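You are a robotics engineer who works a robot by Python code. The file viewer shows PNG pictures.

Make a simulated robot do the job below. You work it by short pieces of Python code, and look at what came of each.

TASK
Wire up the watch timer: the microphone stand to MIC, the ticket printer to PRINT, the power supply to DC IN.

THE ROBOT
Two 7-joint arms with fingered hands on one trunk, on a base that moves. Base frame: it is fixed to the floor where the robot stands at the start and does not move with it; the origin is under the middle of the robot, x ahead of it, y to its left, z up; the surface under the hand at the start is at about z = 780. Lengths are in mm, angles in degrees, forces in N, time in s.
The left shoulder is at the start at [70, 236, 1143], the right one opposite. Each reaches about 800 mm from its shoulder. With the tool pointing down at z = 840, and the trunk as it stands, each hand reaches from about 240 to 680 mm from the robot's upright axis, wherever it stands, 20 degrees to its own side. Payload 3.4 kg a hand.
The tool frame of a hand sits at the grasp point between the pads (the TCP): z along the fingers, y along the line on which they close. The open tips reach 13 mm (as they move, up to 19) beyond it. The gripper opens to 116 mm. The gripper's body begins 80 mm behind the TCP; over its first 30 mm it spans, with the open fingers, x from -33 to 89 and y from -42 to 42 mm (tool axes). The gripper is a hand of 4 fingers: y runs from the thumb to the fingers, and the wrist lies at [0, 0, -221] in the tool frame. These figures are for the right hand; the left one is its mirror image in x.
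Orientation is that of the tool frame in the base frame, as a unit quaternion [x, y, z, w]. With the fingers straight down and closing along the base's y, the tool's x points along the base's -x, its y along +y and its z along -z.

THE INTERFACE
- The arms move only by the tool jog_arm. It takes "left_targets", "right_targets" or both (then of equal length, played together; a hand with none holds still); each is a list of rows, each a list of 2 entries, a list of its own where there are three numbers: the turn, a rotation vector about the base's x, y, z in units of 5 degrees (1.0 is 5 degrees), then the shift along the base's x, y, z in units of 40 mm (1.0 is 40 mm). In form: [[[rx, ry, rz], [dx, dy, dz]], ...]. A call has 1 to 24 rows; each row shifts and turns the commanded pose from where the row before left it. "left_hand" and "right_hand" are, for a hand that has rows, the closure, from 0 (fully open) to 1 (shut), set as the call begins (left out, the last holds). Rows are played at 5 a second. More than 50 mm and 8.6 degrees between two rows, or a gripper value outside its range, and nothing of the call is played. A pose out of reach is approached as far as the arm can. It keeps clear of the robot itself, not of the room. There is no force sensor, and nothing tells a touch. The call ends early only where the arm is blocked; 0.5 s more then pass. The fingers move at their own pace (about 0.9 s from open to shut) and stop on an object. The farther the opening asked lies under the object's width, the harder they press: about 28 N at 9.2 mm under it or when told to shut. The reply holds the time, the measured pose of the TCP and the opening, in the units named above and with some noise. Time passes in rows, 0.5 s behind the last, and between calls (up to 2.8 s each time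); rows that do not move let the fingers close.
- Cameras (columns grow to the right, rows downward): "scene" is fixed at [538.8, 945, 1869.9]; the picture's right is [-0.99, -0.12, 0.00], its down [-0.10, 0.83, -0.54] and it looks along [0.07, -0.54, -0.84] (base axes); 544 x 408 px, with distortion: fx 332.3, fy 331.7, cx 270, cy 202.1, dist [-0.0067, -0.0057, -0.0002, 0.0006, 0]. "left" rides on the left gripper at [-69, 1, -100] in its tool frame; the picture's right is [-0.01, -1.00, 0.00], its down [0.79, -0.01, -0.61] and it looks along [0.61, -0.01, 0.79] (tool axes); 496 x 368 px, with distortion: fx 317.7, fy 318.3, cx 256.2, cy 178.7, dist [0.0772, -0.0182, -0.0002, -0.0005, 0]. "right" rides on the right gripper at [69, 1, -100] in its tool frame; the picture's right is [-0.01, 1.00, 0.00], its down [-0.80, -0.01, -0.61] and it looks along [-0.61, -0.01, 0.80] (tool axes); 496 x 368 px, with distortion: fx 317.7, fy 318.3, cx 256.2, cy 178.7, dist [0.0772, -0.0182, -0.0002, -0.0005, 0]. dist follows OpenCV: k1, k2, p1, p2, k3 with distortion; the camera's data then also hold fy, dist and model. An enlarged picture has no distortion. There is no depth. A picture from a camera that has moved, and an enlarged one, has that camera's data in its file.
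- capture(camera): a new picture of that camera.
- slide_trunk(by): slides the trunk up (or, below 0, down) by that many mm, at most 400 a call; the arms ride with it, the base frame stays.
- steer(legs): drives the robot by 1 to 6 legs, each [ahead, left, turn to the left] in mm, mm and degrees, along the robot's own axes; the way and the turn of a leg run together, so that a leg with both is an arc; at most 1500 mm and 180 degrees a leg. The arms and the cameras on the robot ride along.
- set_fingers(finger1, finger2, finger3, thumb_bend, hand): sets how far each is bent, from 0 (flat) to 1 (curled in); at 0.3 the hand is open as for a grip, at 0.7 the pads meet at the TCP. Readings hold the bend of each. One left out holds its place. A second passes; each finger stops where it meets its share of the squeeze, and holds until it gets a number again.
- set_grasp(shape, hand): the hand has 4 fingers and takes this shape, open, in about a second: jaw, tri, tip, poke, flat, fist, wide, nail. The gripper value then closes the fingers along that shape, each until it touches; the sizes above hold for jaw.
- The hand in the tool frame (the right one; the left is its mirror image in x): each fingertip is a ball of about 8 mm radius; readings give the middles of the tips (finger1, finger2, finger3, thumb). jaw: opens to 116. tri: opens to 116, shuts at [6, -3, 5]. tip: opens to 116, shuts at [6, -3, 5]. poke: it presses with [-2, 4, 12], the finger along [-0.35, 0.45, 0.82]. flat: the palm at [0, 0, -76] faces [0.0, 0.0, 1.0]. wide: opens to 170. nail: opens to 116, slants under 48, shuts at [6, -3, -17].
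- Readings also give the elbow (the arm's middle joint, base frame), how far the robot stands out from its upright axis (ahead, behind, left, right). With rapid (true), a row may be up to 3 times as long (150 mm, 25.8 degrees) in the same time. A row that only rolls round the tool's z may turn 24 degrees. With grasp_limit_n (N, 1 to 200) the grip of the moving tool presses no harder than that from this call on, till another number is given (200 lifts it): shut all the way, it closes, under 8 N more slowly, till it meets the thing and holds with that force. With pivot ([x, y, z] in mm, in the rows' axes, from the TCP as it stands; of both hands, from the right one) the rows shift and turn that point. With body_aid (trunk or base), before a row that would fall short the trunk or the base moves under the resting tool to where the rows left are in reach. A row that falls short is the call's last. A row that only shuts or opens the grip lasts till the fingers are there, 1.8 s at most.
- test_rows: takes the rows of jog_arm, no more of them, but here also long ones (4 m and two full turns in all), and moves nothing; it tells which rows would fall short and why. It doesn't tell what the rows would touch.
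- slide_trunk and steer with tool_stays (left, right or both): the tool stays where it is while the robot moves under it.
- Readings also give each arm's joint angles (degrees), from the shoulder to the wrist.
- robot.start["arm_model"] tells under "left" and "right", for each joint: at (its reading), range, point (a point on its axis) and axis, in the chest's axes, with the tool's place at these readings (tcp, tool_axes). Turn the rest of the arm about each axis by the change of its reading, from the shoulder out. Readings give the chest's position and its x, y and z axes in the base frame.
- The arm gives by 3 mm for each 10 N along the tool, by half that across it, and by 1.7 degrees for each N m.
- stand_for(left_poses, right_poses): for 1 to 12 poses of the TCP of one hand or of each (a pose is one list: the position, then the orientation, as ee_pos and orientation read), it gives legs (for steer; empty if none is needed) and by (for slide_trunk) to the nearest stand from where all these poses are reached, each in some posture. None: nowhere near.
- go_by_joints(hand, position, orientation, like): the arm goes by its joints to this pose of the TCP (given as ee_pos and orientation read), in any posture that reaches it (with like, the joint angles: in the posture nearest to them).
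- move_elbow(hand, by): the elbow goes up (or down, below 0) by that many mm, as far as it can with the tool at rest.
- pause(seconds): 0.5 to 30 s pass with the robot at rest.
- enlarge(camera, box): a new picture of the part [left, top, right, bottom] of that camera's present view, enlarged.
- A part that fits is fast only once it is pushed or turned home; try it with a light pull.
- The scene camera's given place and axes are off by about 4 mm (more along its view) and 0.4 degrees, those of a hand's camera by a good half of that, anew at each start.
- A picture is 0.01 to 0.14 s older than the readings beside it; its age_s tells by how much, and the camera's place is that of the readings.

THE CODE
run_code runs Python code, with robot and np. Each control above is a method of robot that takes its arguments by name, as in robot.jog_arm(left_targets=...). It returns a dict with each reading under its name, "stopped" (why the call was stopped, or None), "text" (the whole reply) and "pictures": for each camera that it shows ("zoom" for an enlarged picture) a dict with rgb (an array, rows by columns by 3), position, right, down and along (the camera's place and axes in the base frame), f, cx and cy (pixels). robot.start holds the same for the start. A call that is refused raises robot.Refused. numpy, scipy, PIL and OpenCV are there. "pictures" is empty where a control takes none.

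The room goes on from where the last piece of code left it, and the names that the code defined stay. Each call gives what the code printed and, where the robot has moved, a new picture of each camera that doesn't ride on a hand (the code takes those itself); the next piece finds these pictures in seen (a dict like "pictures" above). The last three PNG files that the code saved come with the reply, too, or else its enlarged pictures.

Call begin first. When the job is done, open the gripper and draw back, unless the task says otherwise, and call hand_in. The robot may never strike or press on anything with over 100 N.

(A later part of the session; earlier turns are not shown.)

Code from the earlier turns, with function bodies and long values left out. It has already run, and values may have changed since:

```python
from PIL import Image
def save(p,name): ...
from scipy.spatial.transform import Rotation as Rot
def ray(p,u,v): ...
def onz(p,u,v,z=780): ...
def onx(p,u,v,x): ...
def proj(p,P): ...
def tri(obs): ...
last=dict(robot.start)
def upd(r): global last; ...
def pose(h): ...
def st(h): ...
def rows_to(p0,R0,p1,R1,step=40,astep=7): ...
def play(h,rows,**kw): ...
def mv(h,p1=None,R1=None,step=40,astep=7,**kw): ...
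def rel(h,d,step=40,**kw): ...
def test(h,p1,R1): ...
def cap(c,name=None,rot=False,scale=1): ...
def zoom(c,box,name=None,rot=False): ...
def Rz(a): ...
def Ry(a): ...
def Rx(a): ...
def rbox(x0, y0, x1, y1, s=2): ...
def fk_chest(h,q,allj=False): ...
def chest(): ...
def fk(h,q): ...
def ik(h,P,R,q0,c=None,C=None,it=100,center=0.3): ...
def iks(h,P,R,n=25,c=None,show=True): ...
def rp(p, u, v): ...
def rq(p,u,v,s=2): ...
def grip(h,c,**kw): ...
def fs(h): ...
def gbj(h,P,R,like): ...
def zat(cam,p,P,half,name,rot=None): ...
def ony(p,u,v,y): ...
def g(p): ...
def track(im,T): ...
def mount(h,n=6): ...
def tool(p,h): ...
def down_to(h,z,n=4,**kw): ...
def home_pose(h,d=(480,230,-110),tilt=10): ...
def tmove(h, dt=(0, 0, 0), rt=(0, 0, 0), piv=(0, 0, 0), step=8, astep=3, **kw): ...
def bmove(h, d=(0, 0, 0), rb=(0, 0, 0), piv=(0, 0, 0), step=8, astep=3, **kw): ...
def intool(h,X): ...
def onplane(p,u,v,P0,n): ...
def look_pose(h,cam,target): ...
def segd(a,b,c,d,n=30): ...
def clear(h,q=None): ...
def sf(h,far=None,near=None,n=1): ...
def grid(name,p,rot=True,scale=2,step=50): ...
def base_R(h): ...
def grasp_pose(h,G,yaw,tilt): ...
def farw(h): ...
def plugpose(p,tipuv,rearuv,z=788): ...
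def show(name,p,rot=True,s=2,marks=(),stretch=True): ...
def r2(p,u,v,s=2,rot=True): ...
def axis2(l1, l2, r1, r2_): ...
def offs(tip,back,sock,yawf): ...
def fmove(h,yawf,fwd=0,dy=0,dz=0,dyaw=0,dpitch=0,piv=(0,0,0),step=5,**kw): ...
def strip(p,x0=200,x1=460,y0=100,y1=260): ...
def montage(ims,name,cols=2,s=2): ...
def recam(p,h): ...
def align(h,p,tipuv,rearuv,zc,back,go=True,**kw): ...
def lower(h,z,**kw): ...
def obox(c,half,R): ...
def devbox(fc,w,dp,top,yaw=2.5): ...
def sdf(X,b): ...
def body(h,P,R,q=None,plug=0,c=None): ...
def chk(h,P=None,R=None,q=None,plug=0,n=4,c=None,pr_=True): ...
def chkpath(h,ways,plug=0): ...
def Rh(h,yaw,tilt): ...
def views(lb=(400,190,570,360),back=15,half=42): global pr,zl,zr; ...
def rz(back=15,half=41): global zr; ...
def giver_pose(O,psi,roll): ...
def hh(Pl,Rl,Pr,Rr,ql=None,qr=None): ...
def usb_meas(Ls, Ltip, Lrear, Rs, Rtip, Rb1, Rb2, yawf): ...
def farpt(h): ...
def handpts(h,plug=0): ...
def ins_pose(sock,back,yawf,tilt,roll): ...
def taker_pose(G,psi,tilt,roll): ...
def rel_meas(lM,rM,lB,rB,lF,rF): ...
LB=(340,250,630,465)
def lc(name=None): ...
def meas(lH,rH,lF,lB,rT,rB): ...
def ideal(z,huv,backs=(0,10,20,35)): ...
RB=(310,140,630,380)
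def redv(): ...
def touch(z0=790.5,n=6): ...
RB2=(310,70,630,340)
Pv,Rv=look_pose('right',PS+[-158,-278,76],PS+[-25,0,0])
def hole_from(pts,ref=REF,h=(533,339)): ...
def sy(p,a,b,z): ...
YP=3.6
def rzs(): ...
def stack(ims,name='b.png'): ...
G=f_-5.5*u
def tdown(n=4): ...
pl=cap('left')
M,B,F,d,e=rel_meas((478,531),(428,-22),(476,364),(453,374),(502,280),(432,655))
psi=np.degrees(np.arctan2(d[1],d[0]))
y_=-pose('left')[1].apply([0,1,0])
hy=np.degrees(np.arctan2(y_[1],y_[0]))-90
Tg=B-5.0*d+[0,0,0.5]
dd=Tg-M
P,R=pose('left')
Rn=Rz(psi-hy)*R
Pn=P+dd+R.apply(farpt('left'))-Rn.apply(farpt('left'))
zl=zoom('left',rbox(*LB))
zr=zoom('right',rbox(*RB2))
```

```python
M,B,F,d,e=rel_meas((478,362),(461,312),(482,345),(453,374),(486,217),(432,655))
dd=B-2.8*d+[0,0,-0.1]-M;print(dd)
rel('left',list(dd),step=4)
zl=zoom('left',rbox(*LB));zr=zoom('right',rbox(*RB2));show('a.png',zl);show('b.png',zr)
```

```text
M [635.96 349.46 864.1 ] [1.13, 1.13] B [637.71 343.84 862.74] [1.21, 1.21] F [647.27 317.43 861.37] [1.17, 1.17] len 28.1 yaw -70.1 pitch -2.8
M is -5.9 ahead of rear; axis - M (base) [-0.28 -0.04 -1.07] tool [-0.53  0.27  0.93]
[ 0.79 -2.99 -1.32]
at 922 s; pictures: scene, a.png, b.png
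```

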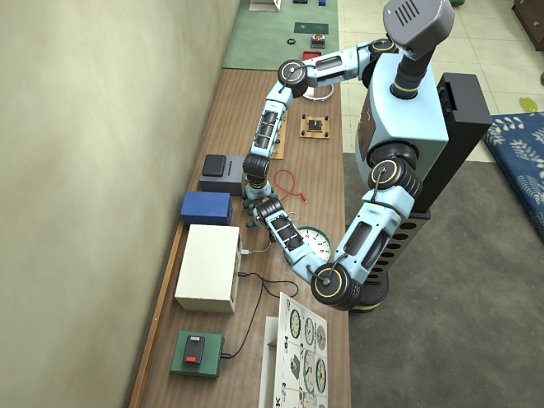

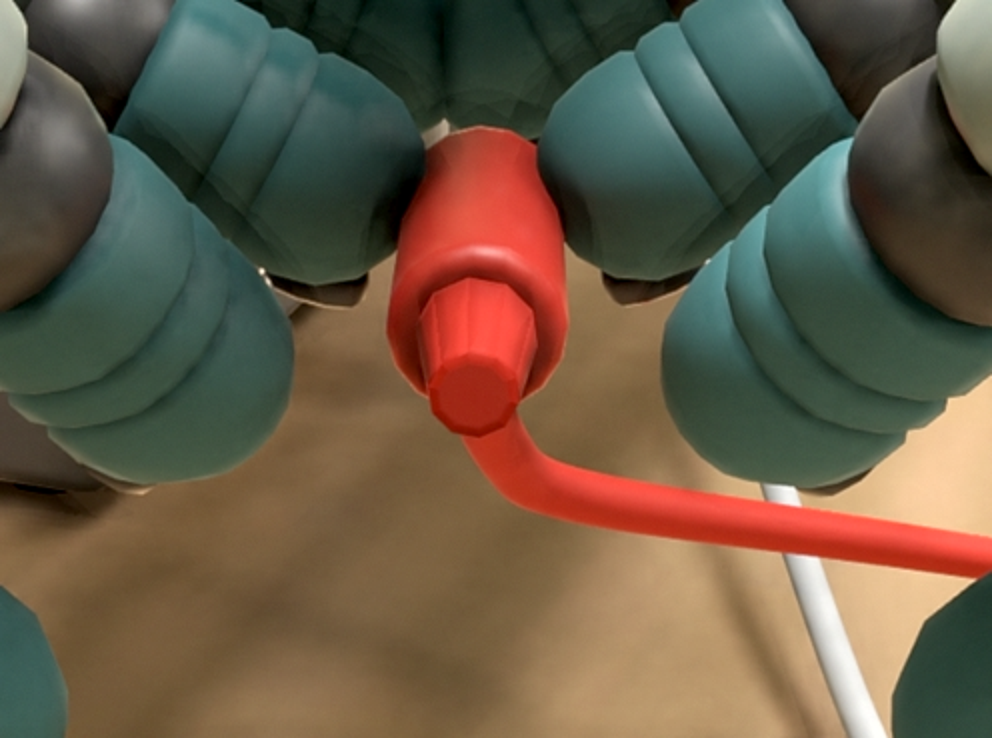

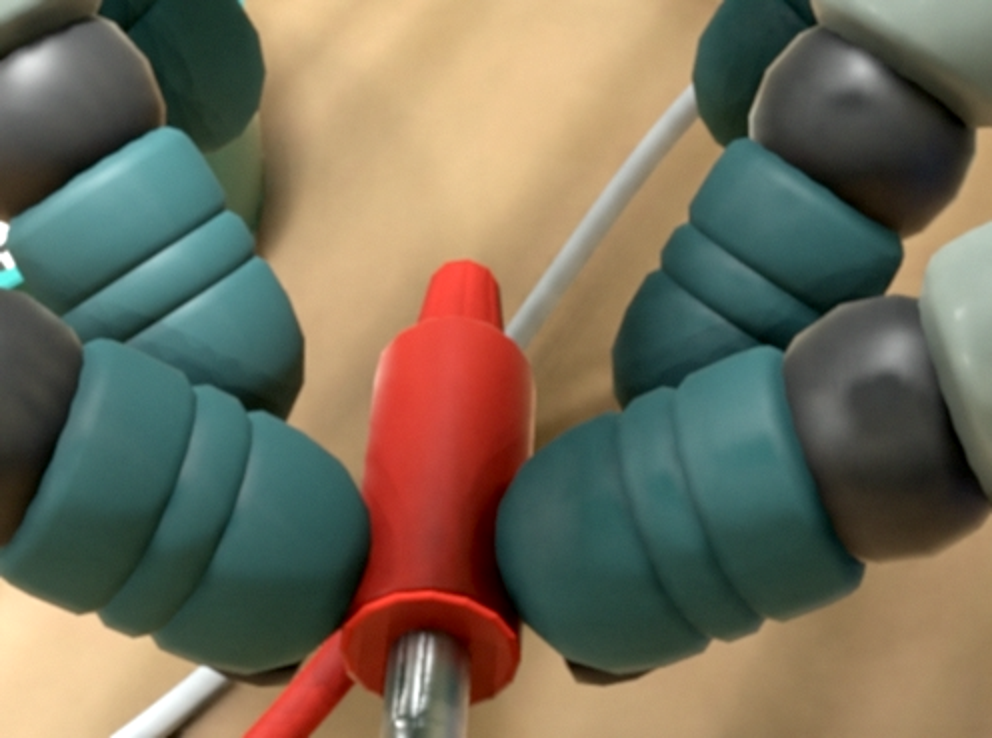

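```python
M,B,F,d,e=rel_meas((478,362),(458,361),(478,330),(453,374),(482,201),(432,655))
rel('left',list(0.6*d+[0,0,0.5]),step=3)
sf('left',far=0.72);upd(robot.pause(seconds=0.6));fs('left')
zl=zoom('left',rbox(*LB));zr=zoom('right',rbox(*RB2));show('a.png',zl);show('b.png',zr)
```

```text
M [637.61 346.27 862.11] [1.7, 1.7] B [638.5  343.56 863.08] [1.82, 1.82] F [648.07 317.21 861.78] [1.8, 1.8] len 28.1 yaw -70.0 pitch -2.6
M is -2.8 ahead of rear; axis - M (base) [-0.07 -0.08  1.1 ] tool [ 0.54  0.09 -0.96]
left fingers gap 39.8 bend [0.59, 0.68, 0.68, 0.48] tips [[-18.8, 26.4, -13.9], [19.1, 11.6, 5.4], [19.3, -12.6, 4.0], [-18.9, -26.4, -14.3]]
at 924 s; pictures: scene, a.png, b.png
```

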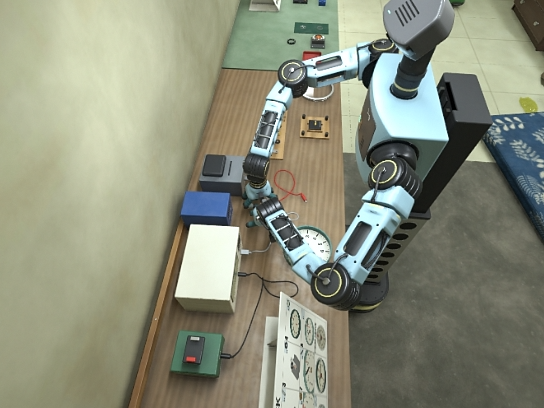

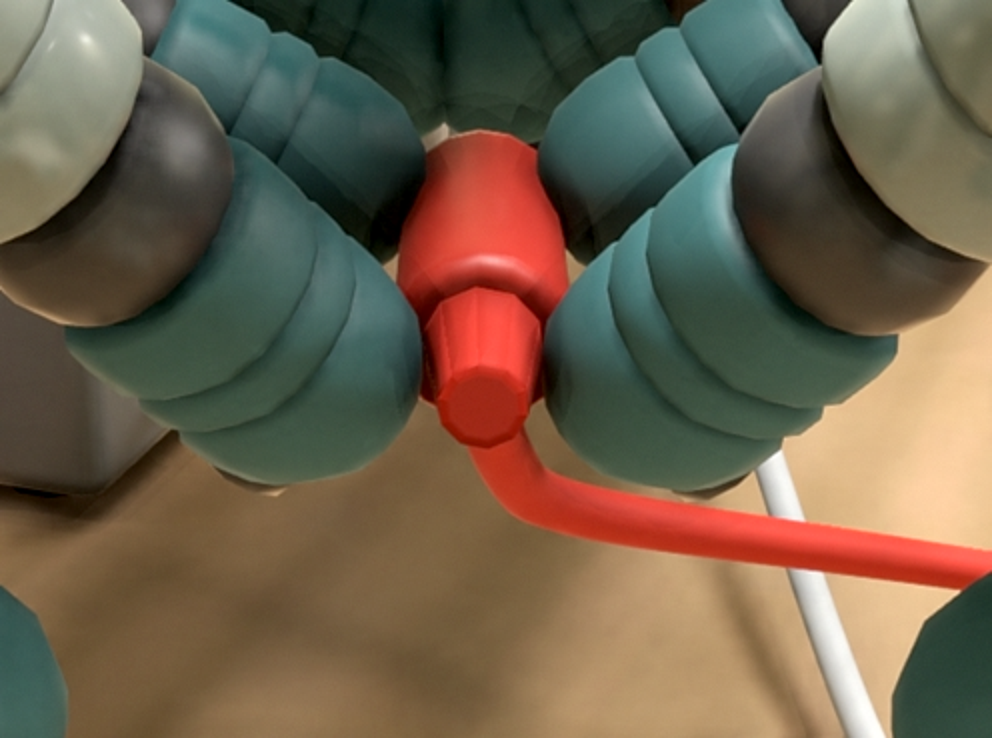

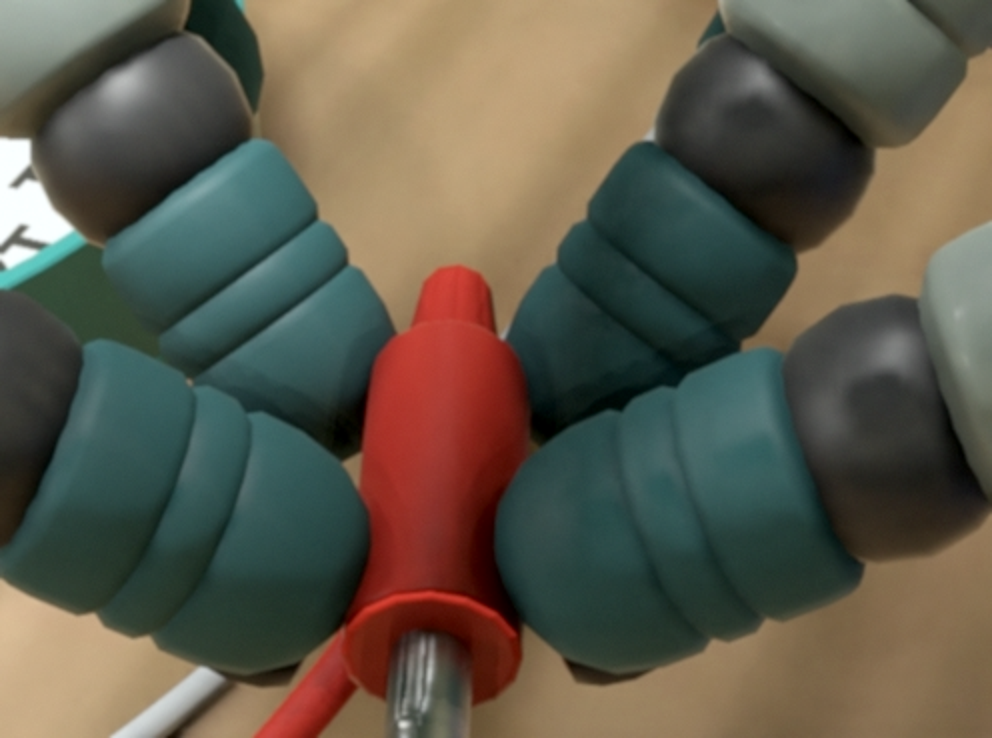

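```python
PS=np.array([756.4,351.2,820.])
i0=lc();grip('right',0.66);i1=lc()
P,R=pose('right');P1=P+[-4,-40,22];P2=np.array([628,215,895.]);R2=Rot.from_rotvec((Rv*R.inv()).as_rotvec()*0.6)*R
chkpath('right',[(P,R),(P1,R),(P2,R2),(Pv,Rv)]);
mv('right',P1,R,15,6);mv('right',P2,R2,25,8);mv('right',Pv,Rv,20,8,right_hand=0.62);i2=lc();fs('left');st('right')
Image.fromarray(np.hstack([i0,i1,i2]).astype(np.uint8)).save('a.png')
W=[taker_pose([668,340,850],-30,28,0),ins_pose(PS+[0,0,2],54,YP,30,0)];chkpath('left',[pose('left')]+W,plug=40);hh(*W[0],*pose('right'))
```

```text
[653. 268. 871.] [(27, 'printer', 'npip'), (35, 'printer', 'ndip'), (35, 'psu', 'npip'), (42, 'printer', 'nprox')]
[628. 215. 895.] [(23, 'printer', 'npip'), (35, 'printer', 'ndip'), (42, 'printer', 'nprox'), (44, 'printer', 'fpip')]
[655. 180. 861.] [(21, 'printer', 'fpip'), (32, 'printer', 'npip'), (39, 'printer', 'fdip'), (44, 'printer', 'fprox')]
left fingers gap 39.8 bend [0.59, 0.69, 0.69, 0.48] tips [[-18.8, 26.4, -13.9], [19.1, 10.4, 4.2], [18.7, -10.2, 4.4], [-18.9, -26.4, -14.3]]
right t 929.6 pos [654.9 178.8 859.1] x [-0.34 -0.7  -0.63] y [-0.9   0.43  0.  ] z [ 0.27  0.57 -0.78] gap 43.1 
  J [71.1, 48.4, -110.1, 113.0, 51.0, -26.8, -72.7] elbow [492.1, -196.5, 1174.7] base [234.4, 226.3, -0.2] chestz 1248.8
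[652. 349. 845.] [(20, 'timer', 'npip'), (34, 'timer', 'nprox'), (43, 'timer', 'ndip'), (47, 'timer', 'fpip')]
[684. 347. 817.] [(24, 'psu', 'plug'), (38, 'timer', 'npip'), (40, 'clock', 'cam'), (42, 'timer', 'fpip')]
[(90.7, 'fpip', 'fpip'), (94.1, 'fpip', 'fdip'), (95.5, 'npip', 'fpip'), (99.8, 'fpip', 'ftip'), (104.3, 'fprox', 'fpip')]
at 930 s; pictures: scene, a.png
```

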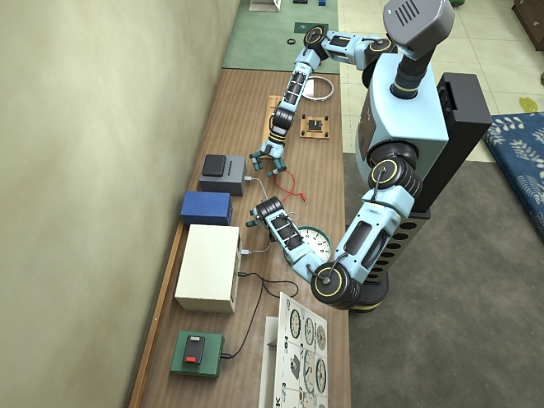

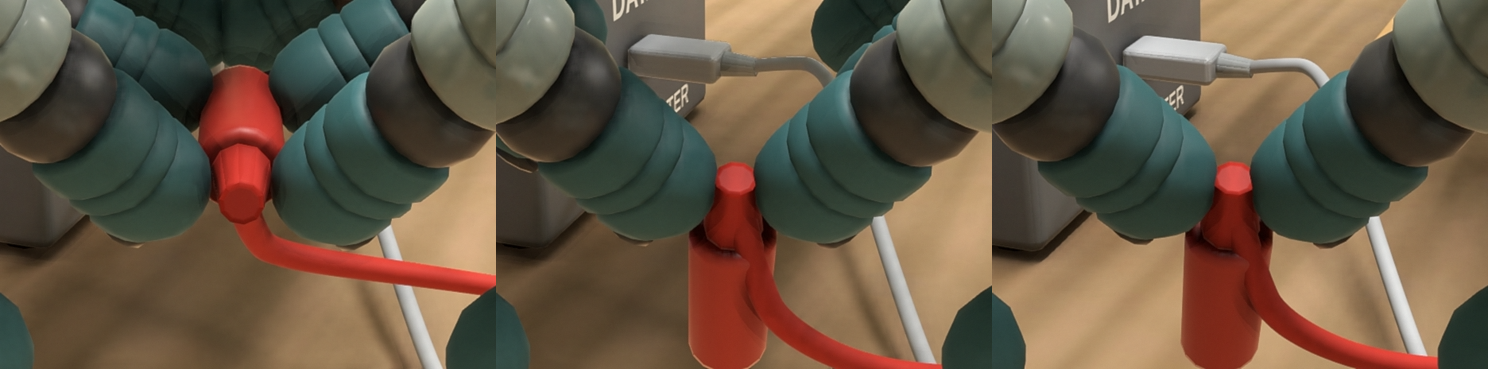

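```python
P,R=taker_pose([642,352,828],-60,24,0);chkpath('left',[pose('left'),(P,R)]);mv('left',P,R,7,3);i0=lc()
u=Rz(-60).apply([1,0,0])
rel('left',list(np.array([0,0,-10])-1*u),step=4);i1=lc();rel('left',list(np.array([0,0,-17])-6*u),step=4);print(farw('left'));i2=lc()
sf('left',far=0.62);rel('left',list(np.array([0,0,25])-8*u),step=6)
Image.fromarray(np.hstack([i0,i1,i2]).astype(np.uint8)).save('b.png');pl=cap('left');show('a.png',pl)
```

```text
[632. 369. 825.] [(18, 'timer', 'npip'), (29, 'clock', 'npip'), (34, 'timer', 'nprox'), (35, 'clock', 'ndip')]
[639.54 356.32 801.85]
at 938 s; pictures: scene, b.png, a.png
```

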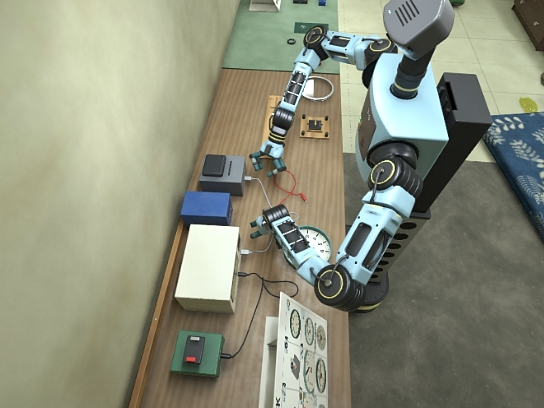

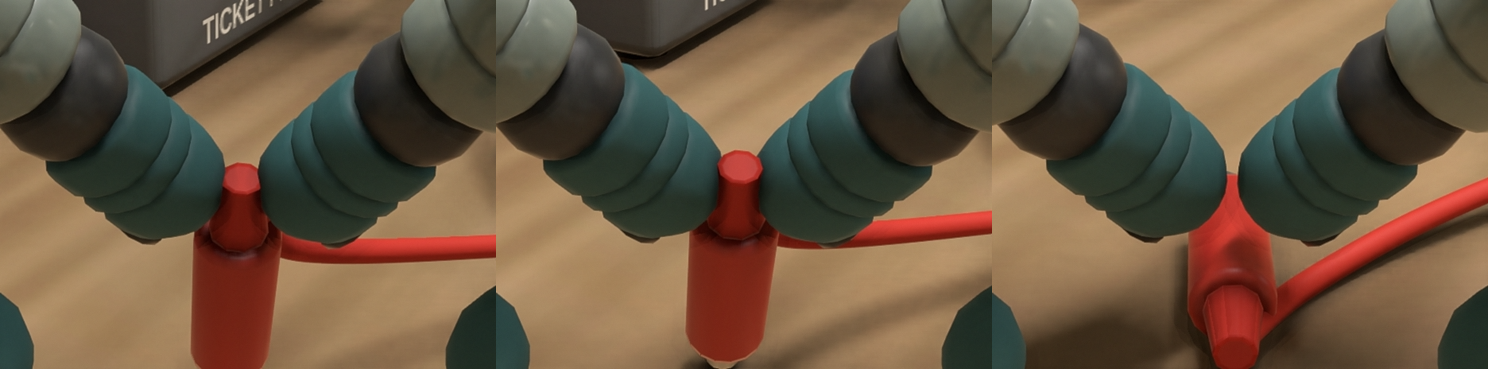

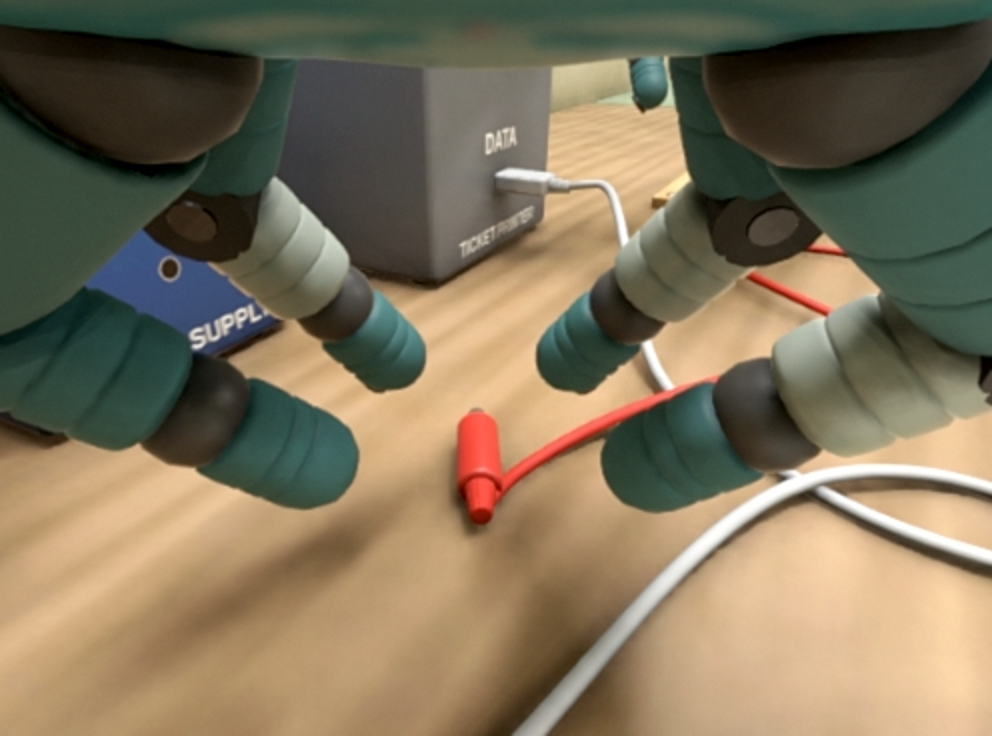

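```python
a=onz(*r2(pl,477.5,427),787);b=onz(*r2(pl,481,485),787);print(a,b,np.linalg.norm(a-b));u=(a-b)/np.linalg.norm(a-b);PSI=np.degrees(np.arctan2(u[1],u[0]));print(PSI)
Pl_,Rl_=taker_pose(a-72*u+[-4,-2,80],PSI-4,27,0);chk('left',Pl_,Rl_)
Pg,Rg=grasp_pose('right',a-6*u+[0,0,22],PSI+175,0);test('right',Pg,Rg);chk('right',Pg-[0,0,20],Rg);hh(Pl_,Rl_,Pg,Rg)
P2=np.array([628,215,895.]);R2=Rot.from_rotvec((Rg*Rv.inv()).as_rotvec()*0.4)*Rv
chkpath('right',[pose('right'),(P2,R2),(Pg+[-22,-30,70],Rg),(Pg,Rg)])
mv('left',Pl_,Rl_,12,4)
mv('right',P2,R2,20,7,right_hand=0.82);mv('right',Pg+[-22,-30,70],Rg,20,7);mv('right',Pg,Rg,10,5);st('right')
pr=cap('right');show('a.png',pr);pl=cap('left')
```

```text
[651.42 339.38 787.  ] [637.32 361.54 787.  ] 26.25979812022085
-57.533071524581416
[(41, 'timer', 'fpip'), (43, 'timer', 'npip'), (47, 'clock', 'ntip'), (52, 'clock', 'ndip')]
every row is in reach
right fingertips at the last pose, as now bent (base frame): [[642.0, 298.0, 809.0], [623.0, 331.0, 809.0], [672.0, 357.0, 809.0], [690.0, 323.0, 809.0]]
[(20, 'printer', 'cam'), (34, 'psu', 'npip'), (47, 'psu', 'nprox'), (50, 'psu', 'fpip')]
[(34.9, 'fdip', 'box'), (35.8, 'ftip', 'box'), (41.9, 'ftip', 'palm'), (43.8, 'ftip', 'fbase'), (45.2, 'fpip', 'box')]
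[628. 215. 895.] [(20, 'printer', 'fpip'), (32, 'printer', 'npip'), (39, 'printer', 'fdip'), (43, 'printer', 'fprox')]
[635. 298. 862.] [(34, 'printer', 'npip'), (52, 'printer', 'fpip'), (53, 'printer', 'ndip'), (53, 'printer', 'nprox')]
[657. 328. 792.] [(20, 'printer', 'cam'), (34, 'psu', 'npip'), (47, 'psu', 'nprox'), (50, 'psu', 'fpip')]
right t 944.7 pos [655.3 328.2 790.8] x [ 0.46 -0.89  0.  ] y [-0.89 -0.46 -0.  ] z [ 0. -0. -1.] gap 21.4 
  J [72.0, -13.9, -117.0, 54.1, 87.9, -61.7, -134.8] elbow [546.4, 78.8, 1151.9] base [234.4, 226.3, -0.2] chestz 1247.7
at 945 s; pictures: scene, a.png
```

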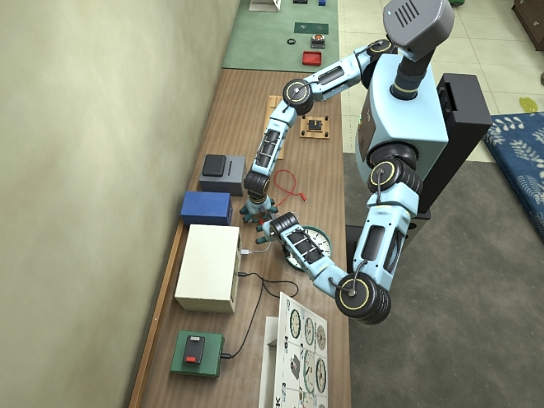

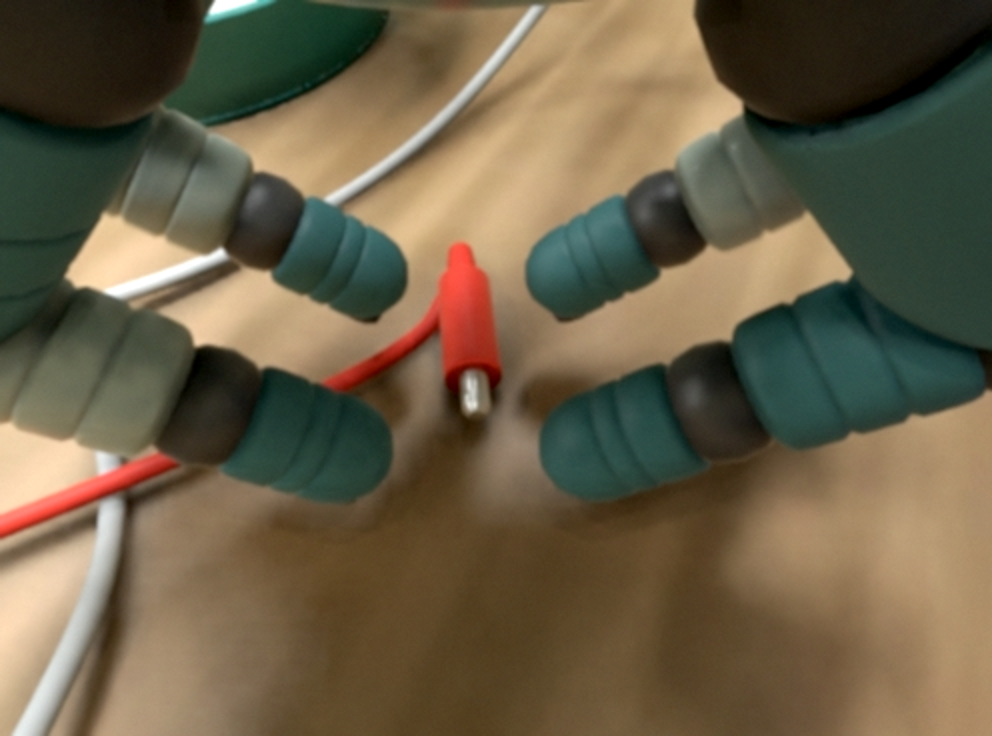

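```python
q=recam(pr,'right');f_=onz(*r2(q,474,378),787);b_=onz(*r2(q,464,279),787);print(f_,b_,np.linalg.norm(f_-b_))
u=(f_-b_)/np.linalg.norm(f_-b_);PSI=np.degrees(np.arctan2(u[1],u[0]));G=f_-5.0*u;e=G-farw('right');e[2]=0;print(PSI,e)
bmove('right',e,[0,0,2],farpt('right'),right_hand=0.85);rel('right',[0,0,794-farw('right')[2]],step=6);fs('right');print(farw('right'))
zr=zoom('right',rbox(*RB));show('b.png',zr);zl=zat('left',pl,G,45,None);show('a.png',zl)
```

```text
[651.68 337.86 787.  ] [636.38 362.41 787.  ] 28.936895768240593
-58.072611267735105 [ 2.57 -2.99  0.  ]
right nail gap 17.8 bend [0.7, 0.7, 0.7, 0.48] tips [[18.5, 17.2, -17.0], [-19.3, 16.9, -16.9], [-18.9, -16.8, -16.9], [19.2, -17.1, -17.6]]
[649.83 341.94 792.65]
at 946 s; pictures: scene, b.png, a.png
```

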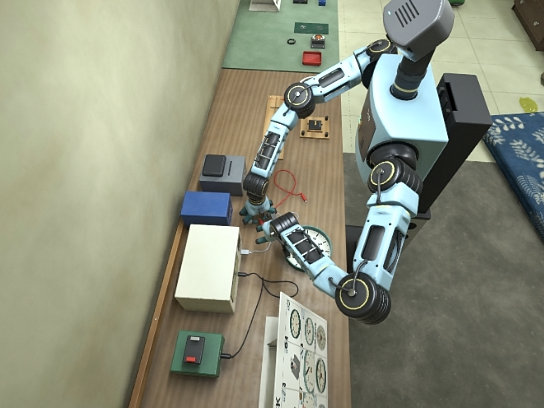

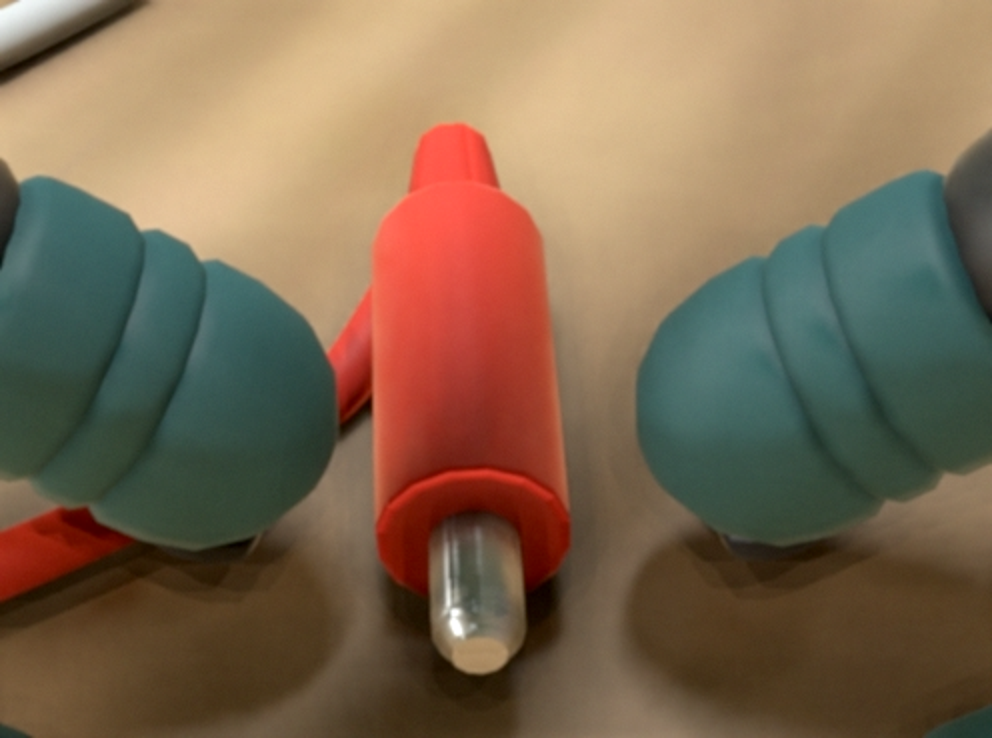

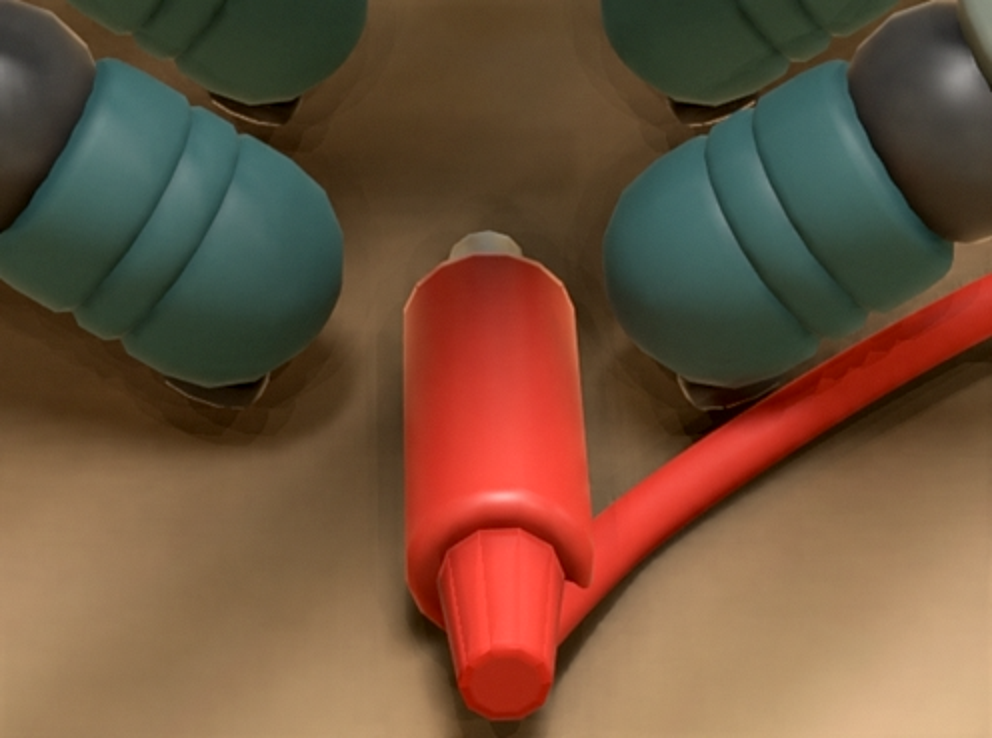

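```python
lat=np.array([-u[1],u[0],0])
rel('right',list(-1.1*lat+[0,0,-2.4]),step=3);ims=[]
for k in range(3):
    rel('right',[0,0,-1.0],step=3);print(round(farw('right')[2],1),[t[2] for t in last['right_fingertips']])
    z=zat('left',pl,G,45,None);ims.append(np.asarray(z['rgb'])[::-1,::-1][20:260])
a_=np.vstack(ims);Image.fromarray(a_.astype(np.uint8)).resize((int(a_.shape[1]*1.6),int(a_.shape[0]*1.6)),Image.BICUBIC).save('a.png')
```

```text
790.7 [-17.0, -17.8, -16.9, -17.6]
789.3 [-17.0, -17.8, -16.9, -17.6]
789.4 [-17.0, -17.8, -16.9, -17.6]
at 949 s; pictures: scene, a.png
```

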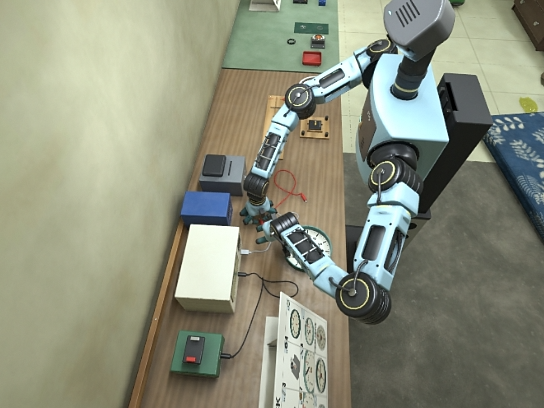

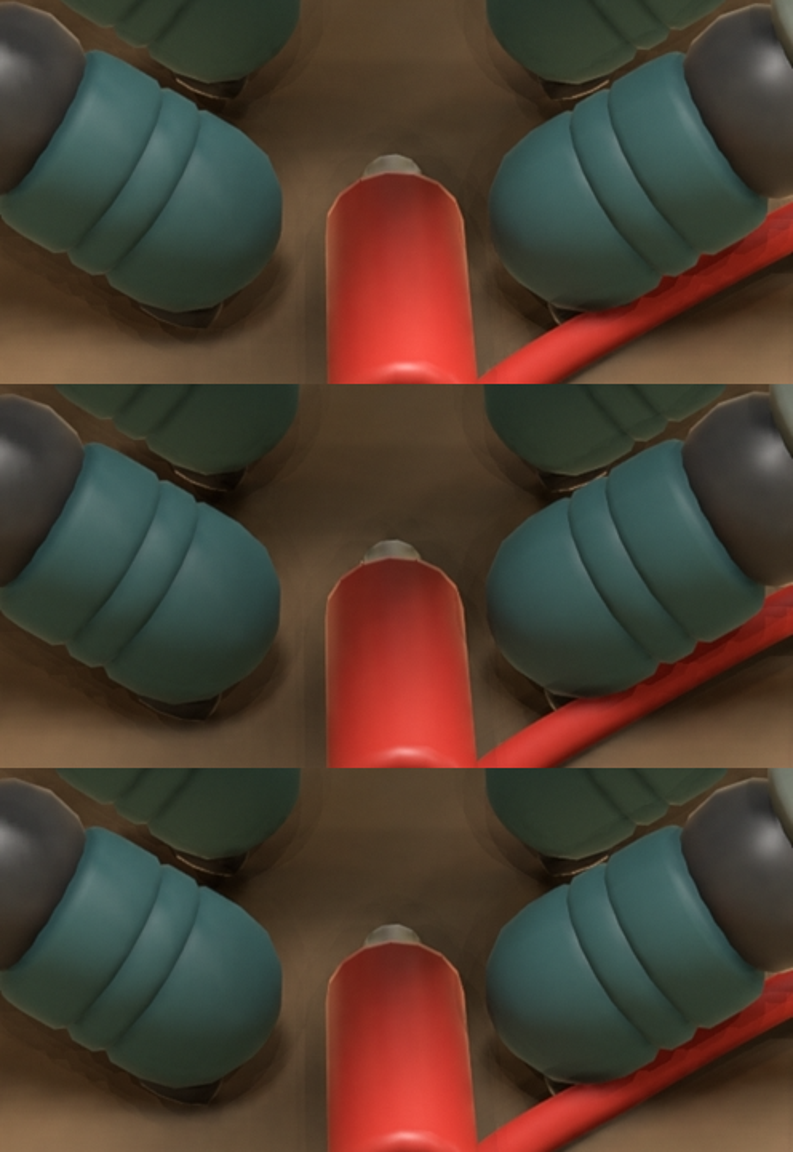

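```python
grip('right',1.0,grasp_limit_n=3.5);fs('right')
rel('right',[0,0,14],step=7);fs('right');t=last['right_fingertips']
if t[1][1]-t[2][1]>19:
    rel('right',[-5,-4,64],step=8);fs('right');print(farw('right'),farw('left'))
zr=zoom('right',rbox(*RB2));show('b.png',zr);zl=zoom('left',rbox(340,200,630,415));show('a.png',zl)
```

```text
right nail gap 0.0 bend [0.75, 0.7, 0.73, 0.58] tips [[18.8, 6.8, -14.9], [-19.1, 15.6, -17.5], [-18.6, -12.5, -17.0], [19.1, -3.4, -14.7]]
right nail gap 0.0 bend [0.75, 0.71, 0.74, 0.58] tips [[18.3, 7.1, -16.1], [-19.0, 14.9, -18.0], [-18.4, -9.1, -17.6], [20.1, -4.2, -15.9]]
right nail gap 0.0 bend [0.75, 0.71, 0.74, 0.58] tips [[18.3, 7.1, -16.1], [-19.0, 13.2, -18.1], [-18.4, -9.1, -17.6], [20.1, -4.2, -15.9]]
[643.01 337.39 864.48] [609.43 400.39 868.23]
at 954 s; pictures: scene, b.png, a.png
```

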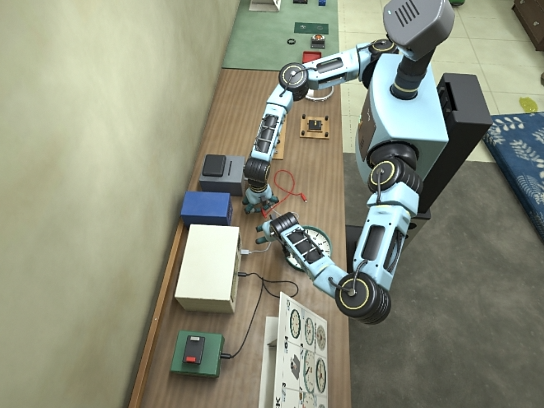

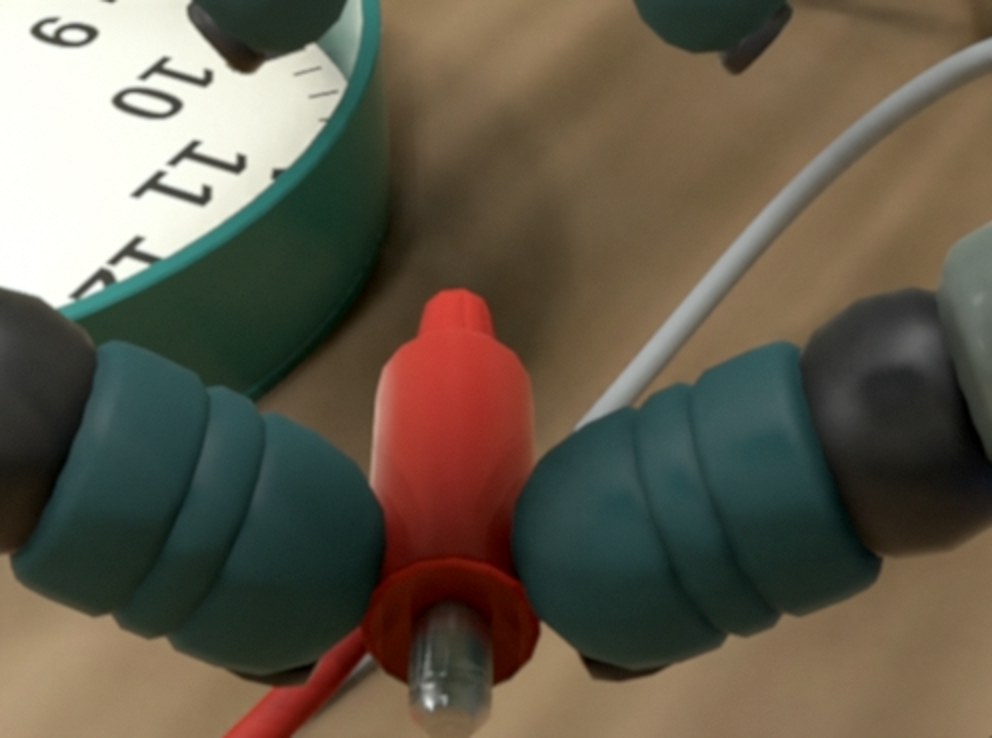

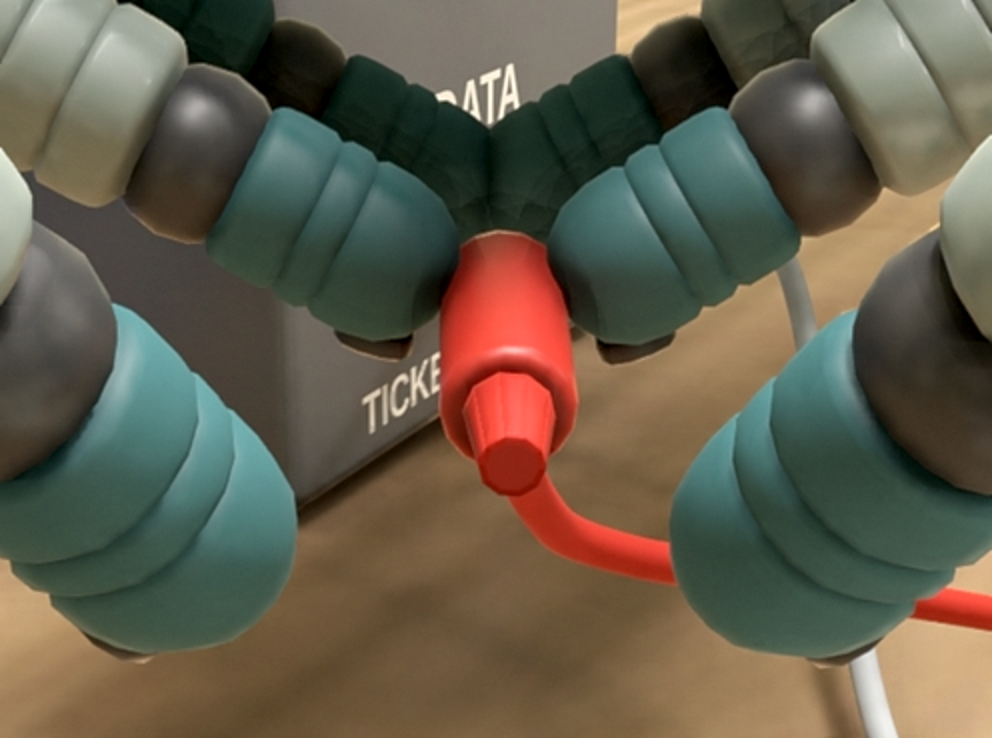

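```python
M,B,F,d,e=rel_meas((484,533),(485,-33),(510,411),(454,388),(501,292),(451,622))
psi=np.degrees(np.arctan2(d[1],d[0]));y_=-pose('left')[1].apply([0,1,0]);hy=np.degrees(np.arctan2(y_[1],y_[0]))-90;print(psi,hy)
Tg=B-2.5*d+[0,0,0.0];dd=Tg-M;print(dd)
P,R=pose('left');Rn=Rz(psi-hy)*R;Pn=P+dd+R.apply(farpt('left'))-Rn.apply(farpt('left'));hh(Pn,Rn,*pose('right'));chk('left',Pn,Rn)
bmove('left',dd,[0,0,psi-hy],farpt('left'),step=7,astep=2.5,grasp_limit_n=7)
zl=zoom('left',rbox(*LB));zr=zoom('right',rbox(*RB2));show('a.png',zl);show('b.png',zr)
```

```text
M [607.06 400.56 868.44] [1.47, 1.47] B [628.41 357.47 858.86] [1.45, 1.45] F [642.17 333.61 860.68] [1.54, 1.54] len 27.6 yaw -60.0 pitch 3.8
M is -47.3 ahead of rear; axis - M (base) [ -2.21  -2.24 -12.7 ] tool [-5.01  3.02 11.71]
-60.02714308903028 -61.3512090479723
[ 20.1  -40.93  -9.75]
[(8.5, 'ftip', 'ftip'), (11.7, 'box', 'box'), (13.2, 'fdip', 'fdip'), (17.0, 'ftip', 'fdip'), (18.3, 'fpip', 'fpip')]
[(27, 'timer', 'npip'), (45, 'timer', 'fpip'), (47, 'timer', 'ndip'), (48, 'timer', 'nprox')]
at 955 s; pictures: scene, a.png, b.png
```

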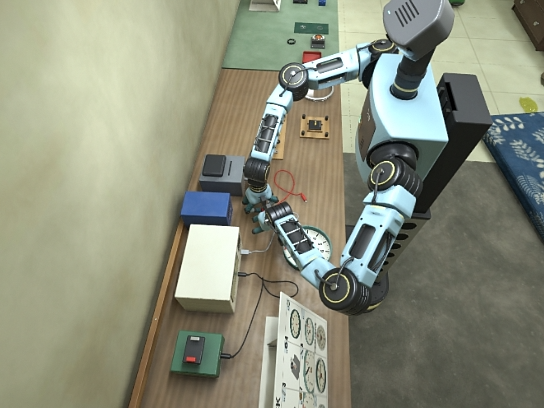

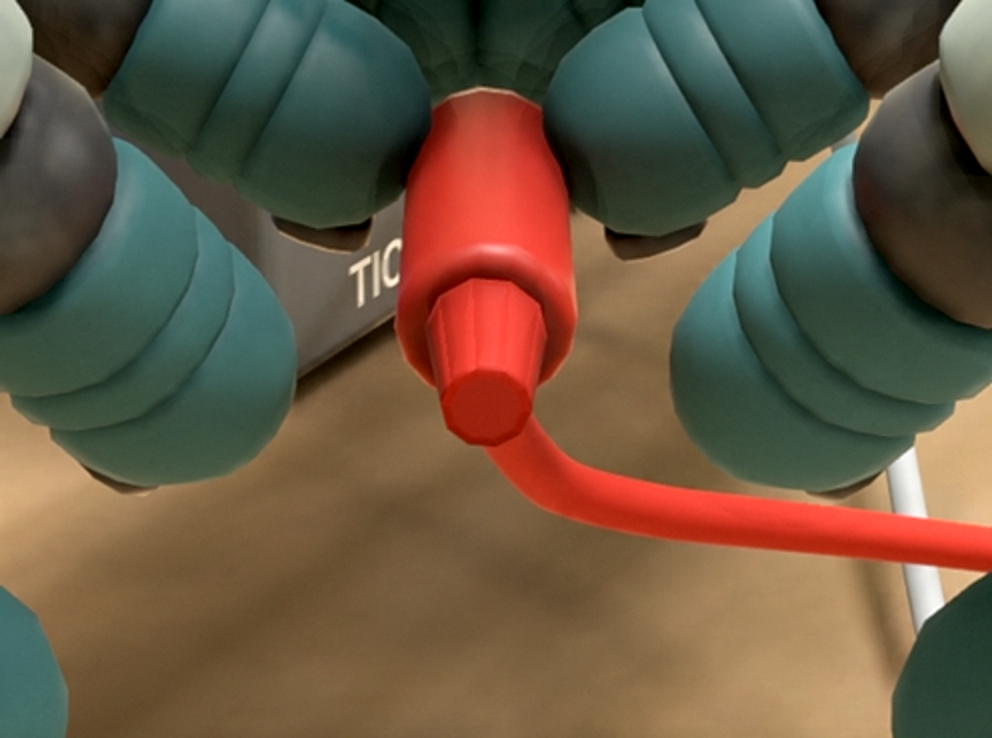

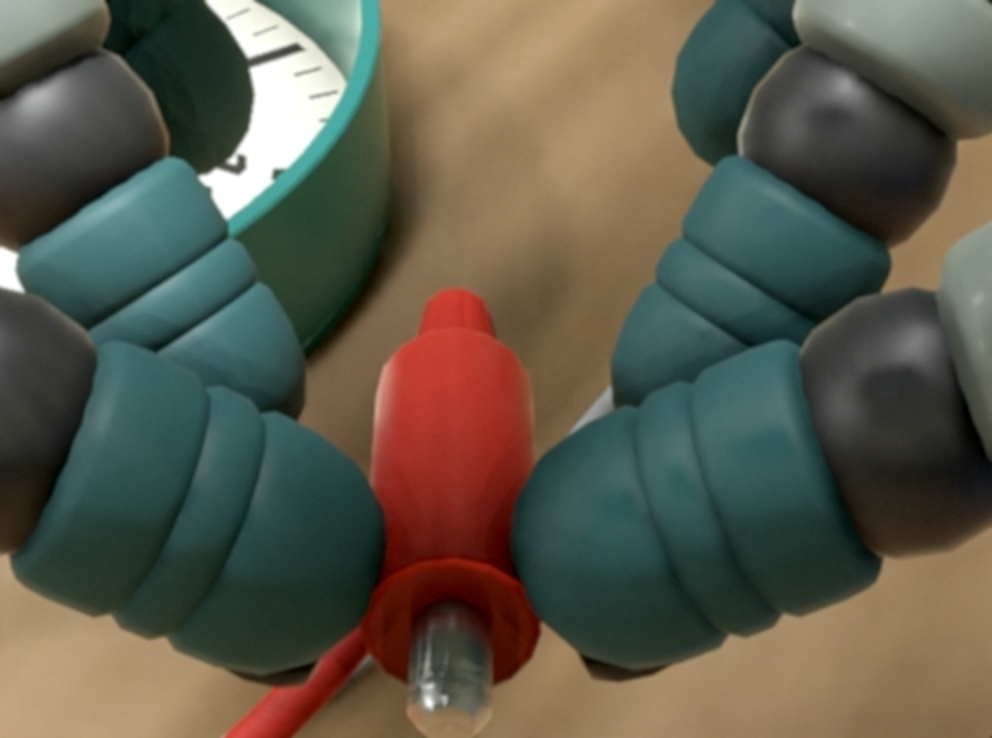

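```python
M,B,F,d,e=rel_meas((483.5,365),(458,381),(486,327),(454,388),(486,162),(451,622))
dd=B-0.5*d+[0,0,0.0]-M;print(dd)
rel('left',list(dd+[0,0,0.3]),step=4)
zl=zoom('left',rbox(*LB));zr=zoom('right',rbox(*RB2));show('a.png',zl);show('b.png',zr)
```

```text
M [628.04 359.68 857.49] [1.72, 1.72] B [629.21 357.23 858.92] [1.79, 1.79] F [642.85 333.38 860.7 ] [1.79, 1.79] len 27.5 yaw -60.2 pitch 3.7
M is -2.8 ahead of rear; axis - M (base) [-0.22 -0.03  1.25] tool [ 0.5   0.21 -1.15]
[ 0.92 -2.01  1.4 ]
at 956 s; pictures: scene, a.png, b.png
```

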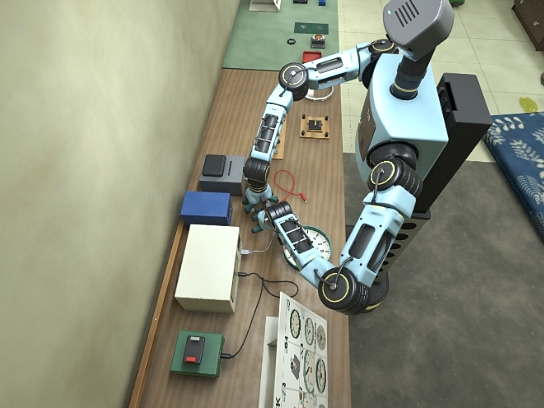

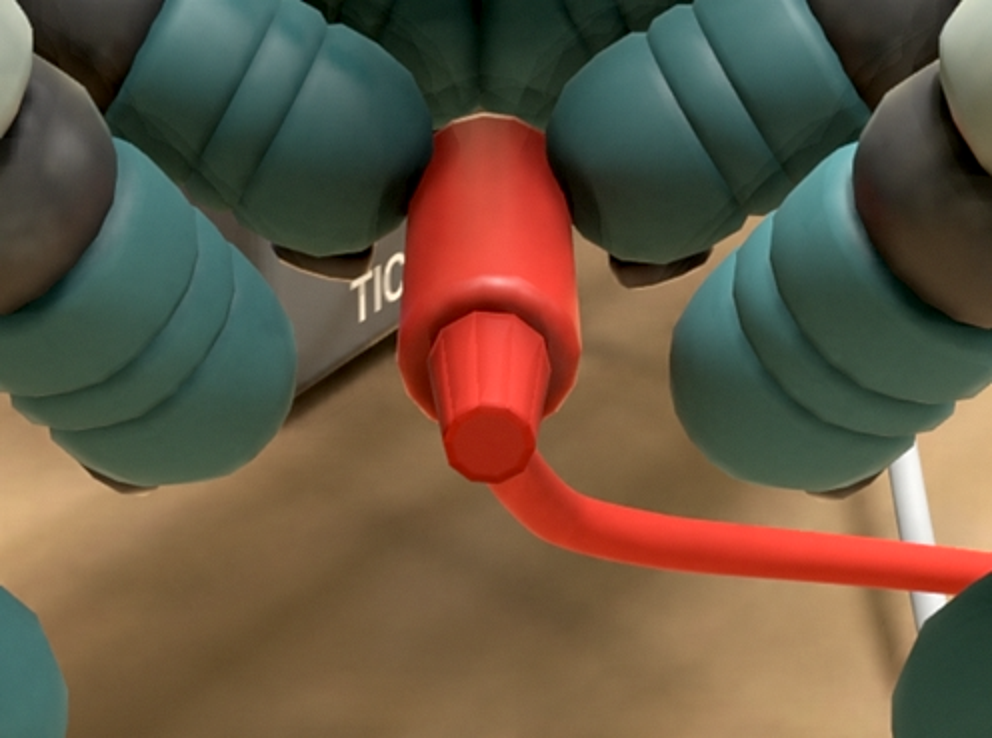

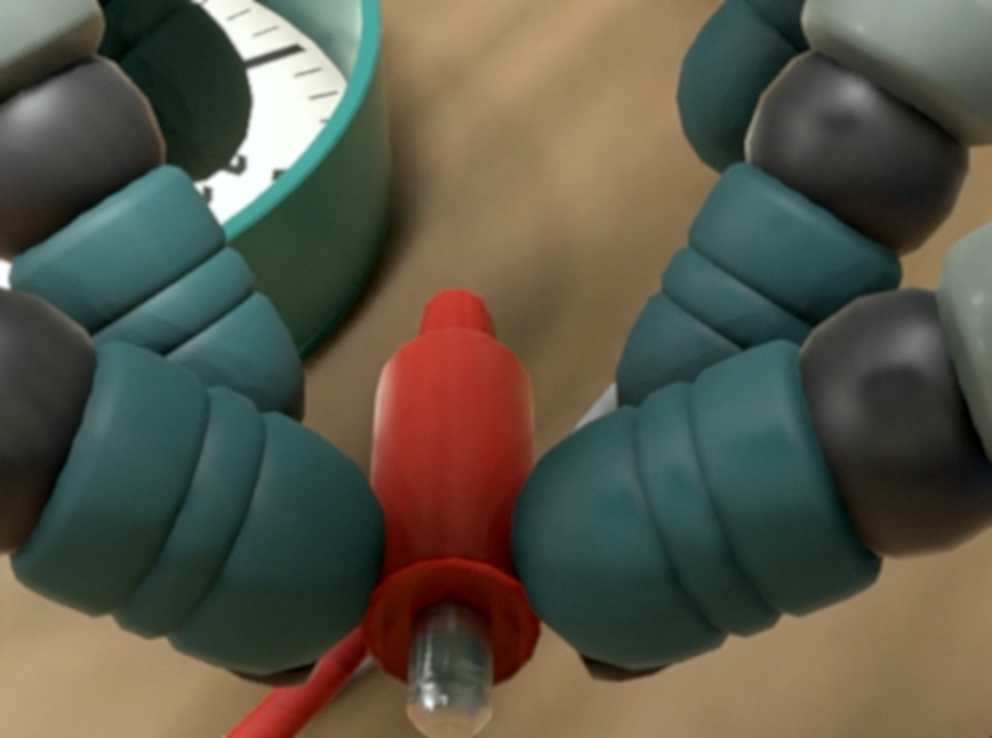

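```python
M,B,F,d,e=rel_meas((483.5,365),(460,391),(489,359),(454,388),(488,187),(451,622))
sf('left',far=0.71);upd(robot.pause(seconds=0.6));fs('left');i0=lc('b.png')
grip('right',0.70);i1=lc();fs('left')
upd(robot.pause(seconds=2));i2=lc()
Image.fromarray(np.hstack([i0,i1,i2]).astype(np.uint8)).save('a.png')
```

```text
M [628.64 357.78 858.17] [1.17, 1.17] B [628.34 357.49 858.55] [1.23, 1.23] F [642.06 333.58 860.29] [1.28, 1.28] len 27.6 yaw -60.1 pitch 3.6
M is -0.1 ahead of rear; axis - M (base) [-0.36 -0.18  0.36] tool [ 0.15  0.4  -0.33]
left fingers gap 39.8 bend [0.59, 0.67, 0.67, 0.48] tips [[-18.8, 26.4, -13.9], [18.3, 13.1, 4.9], [19.4, -12.1, 5.8], [-18.9, -26.4, -14.3]]
left fingers gap 39.8 bend [0.59, 0.67, 0.67, 0.48] tips [[-18.8, 26.4, -13.9], [18.3, 13.1, 4.9], [19.4, -12.1, 5.8], [-18.9, -26.4, -14.3]]
at 961 s; pictures: scene, b.png, a.png
```

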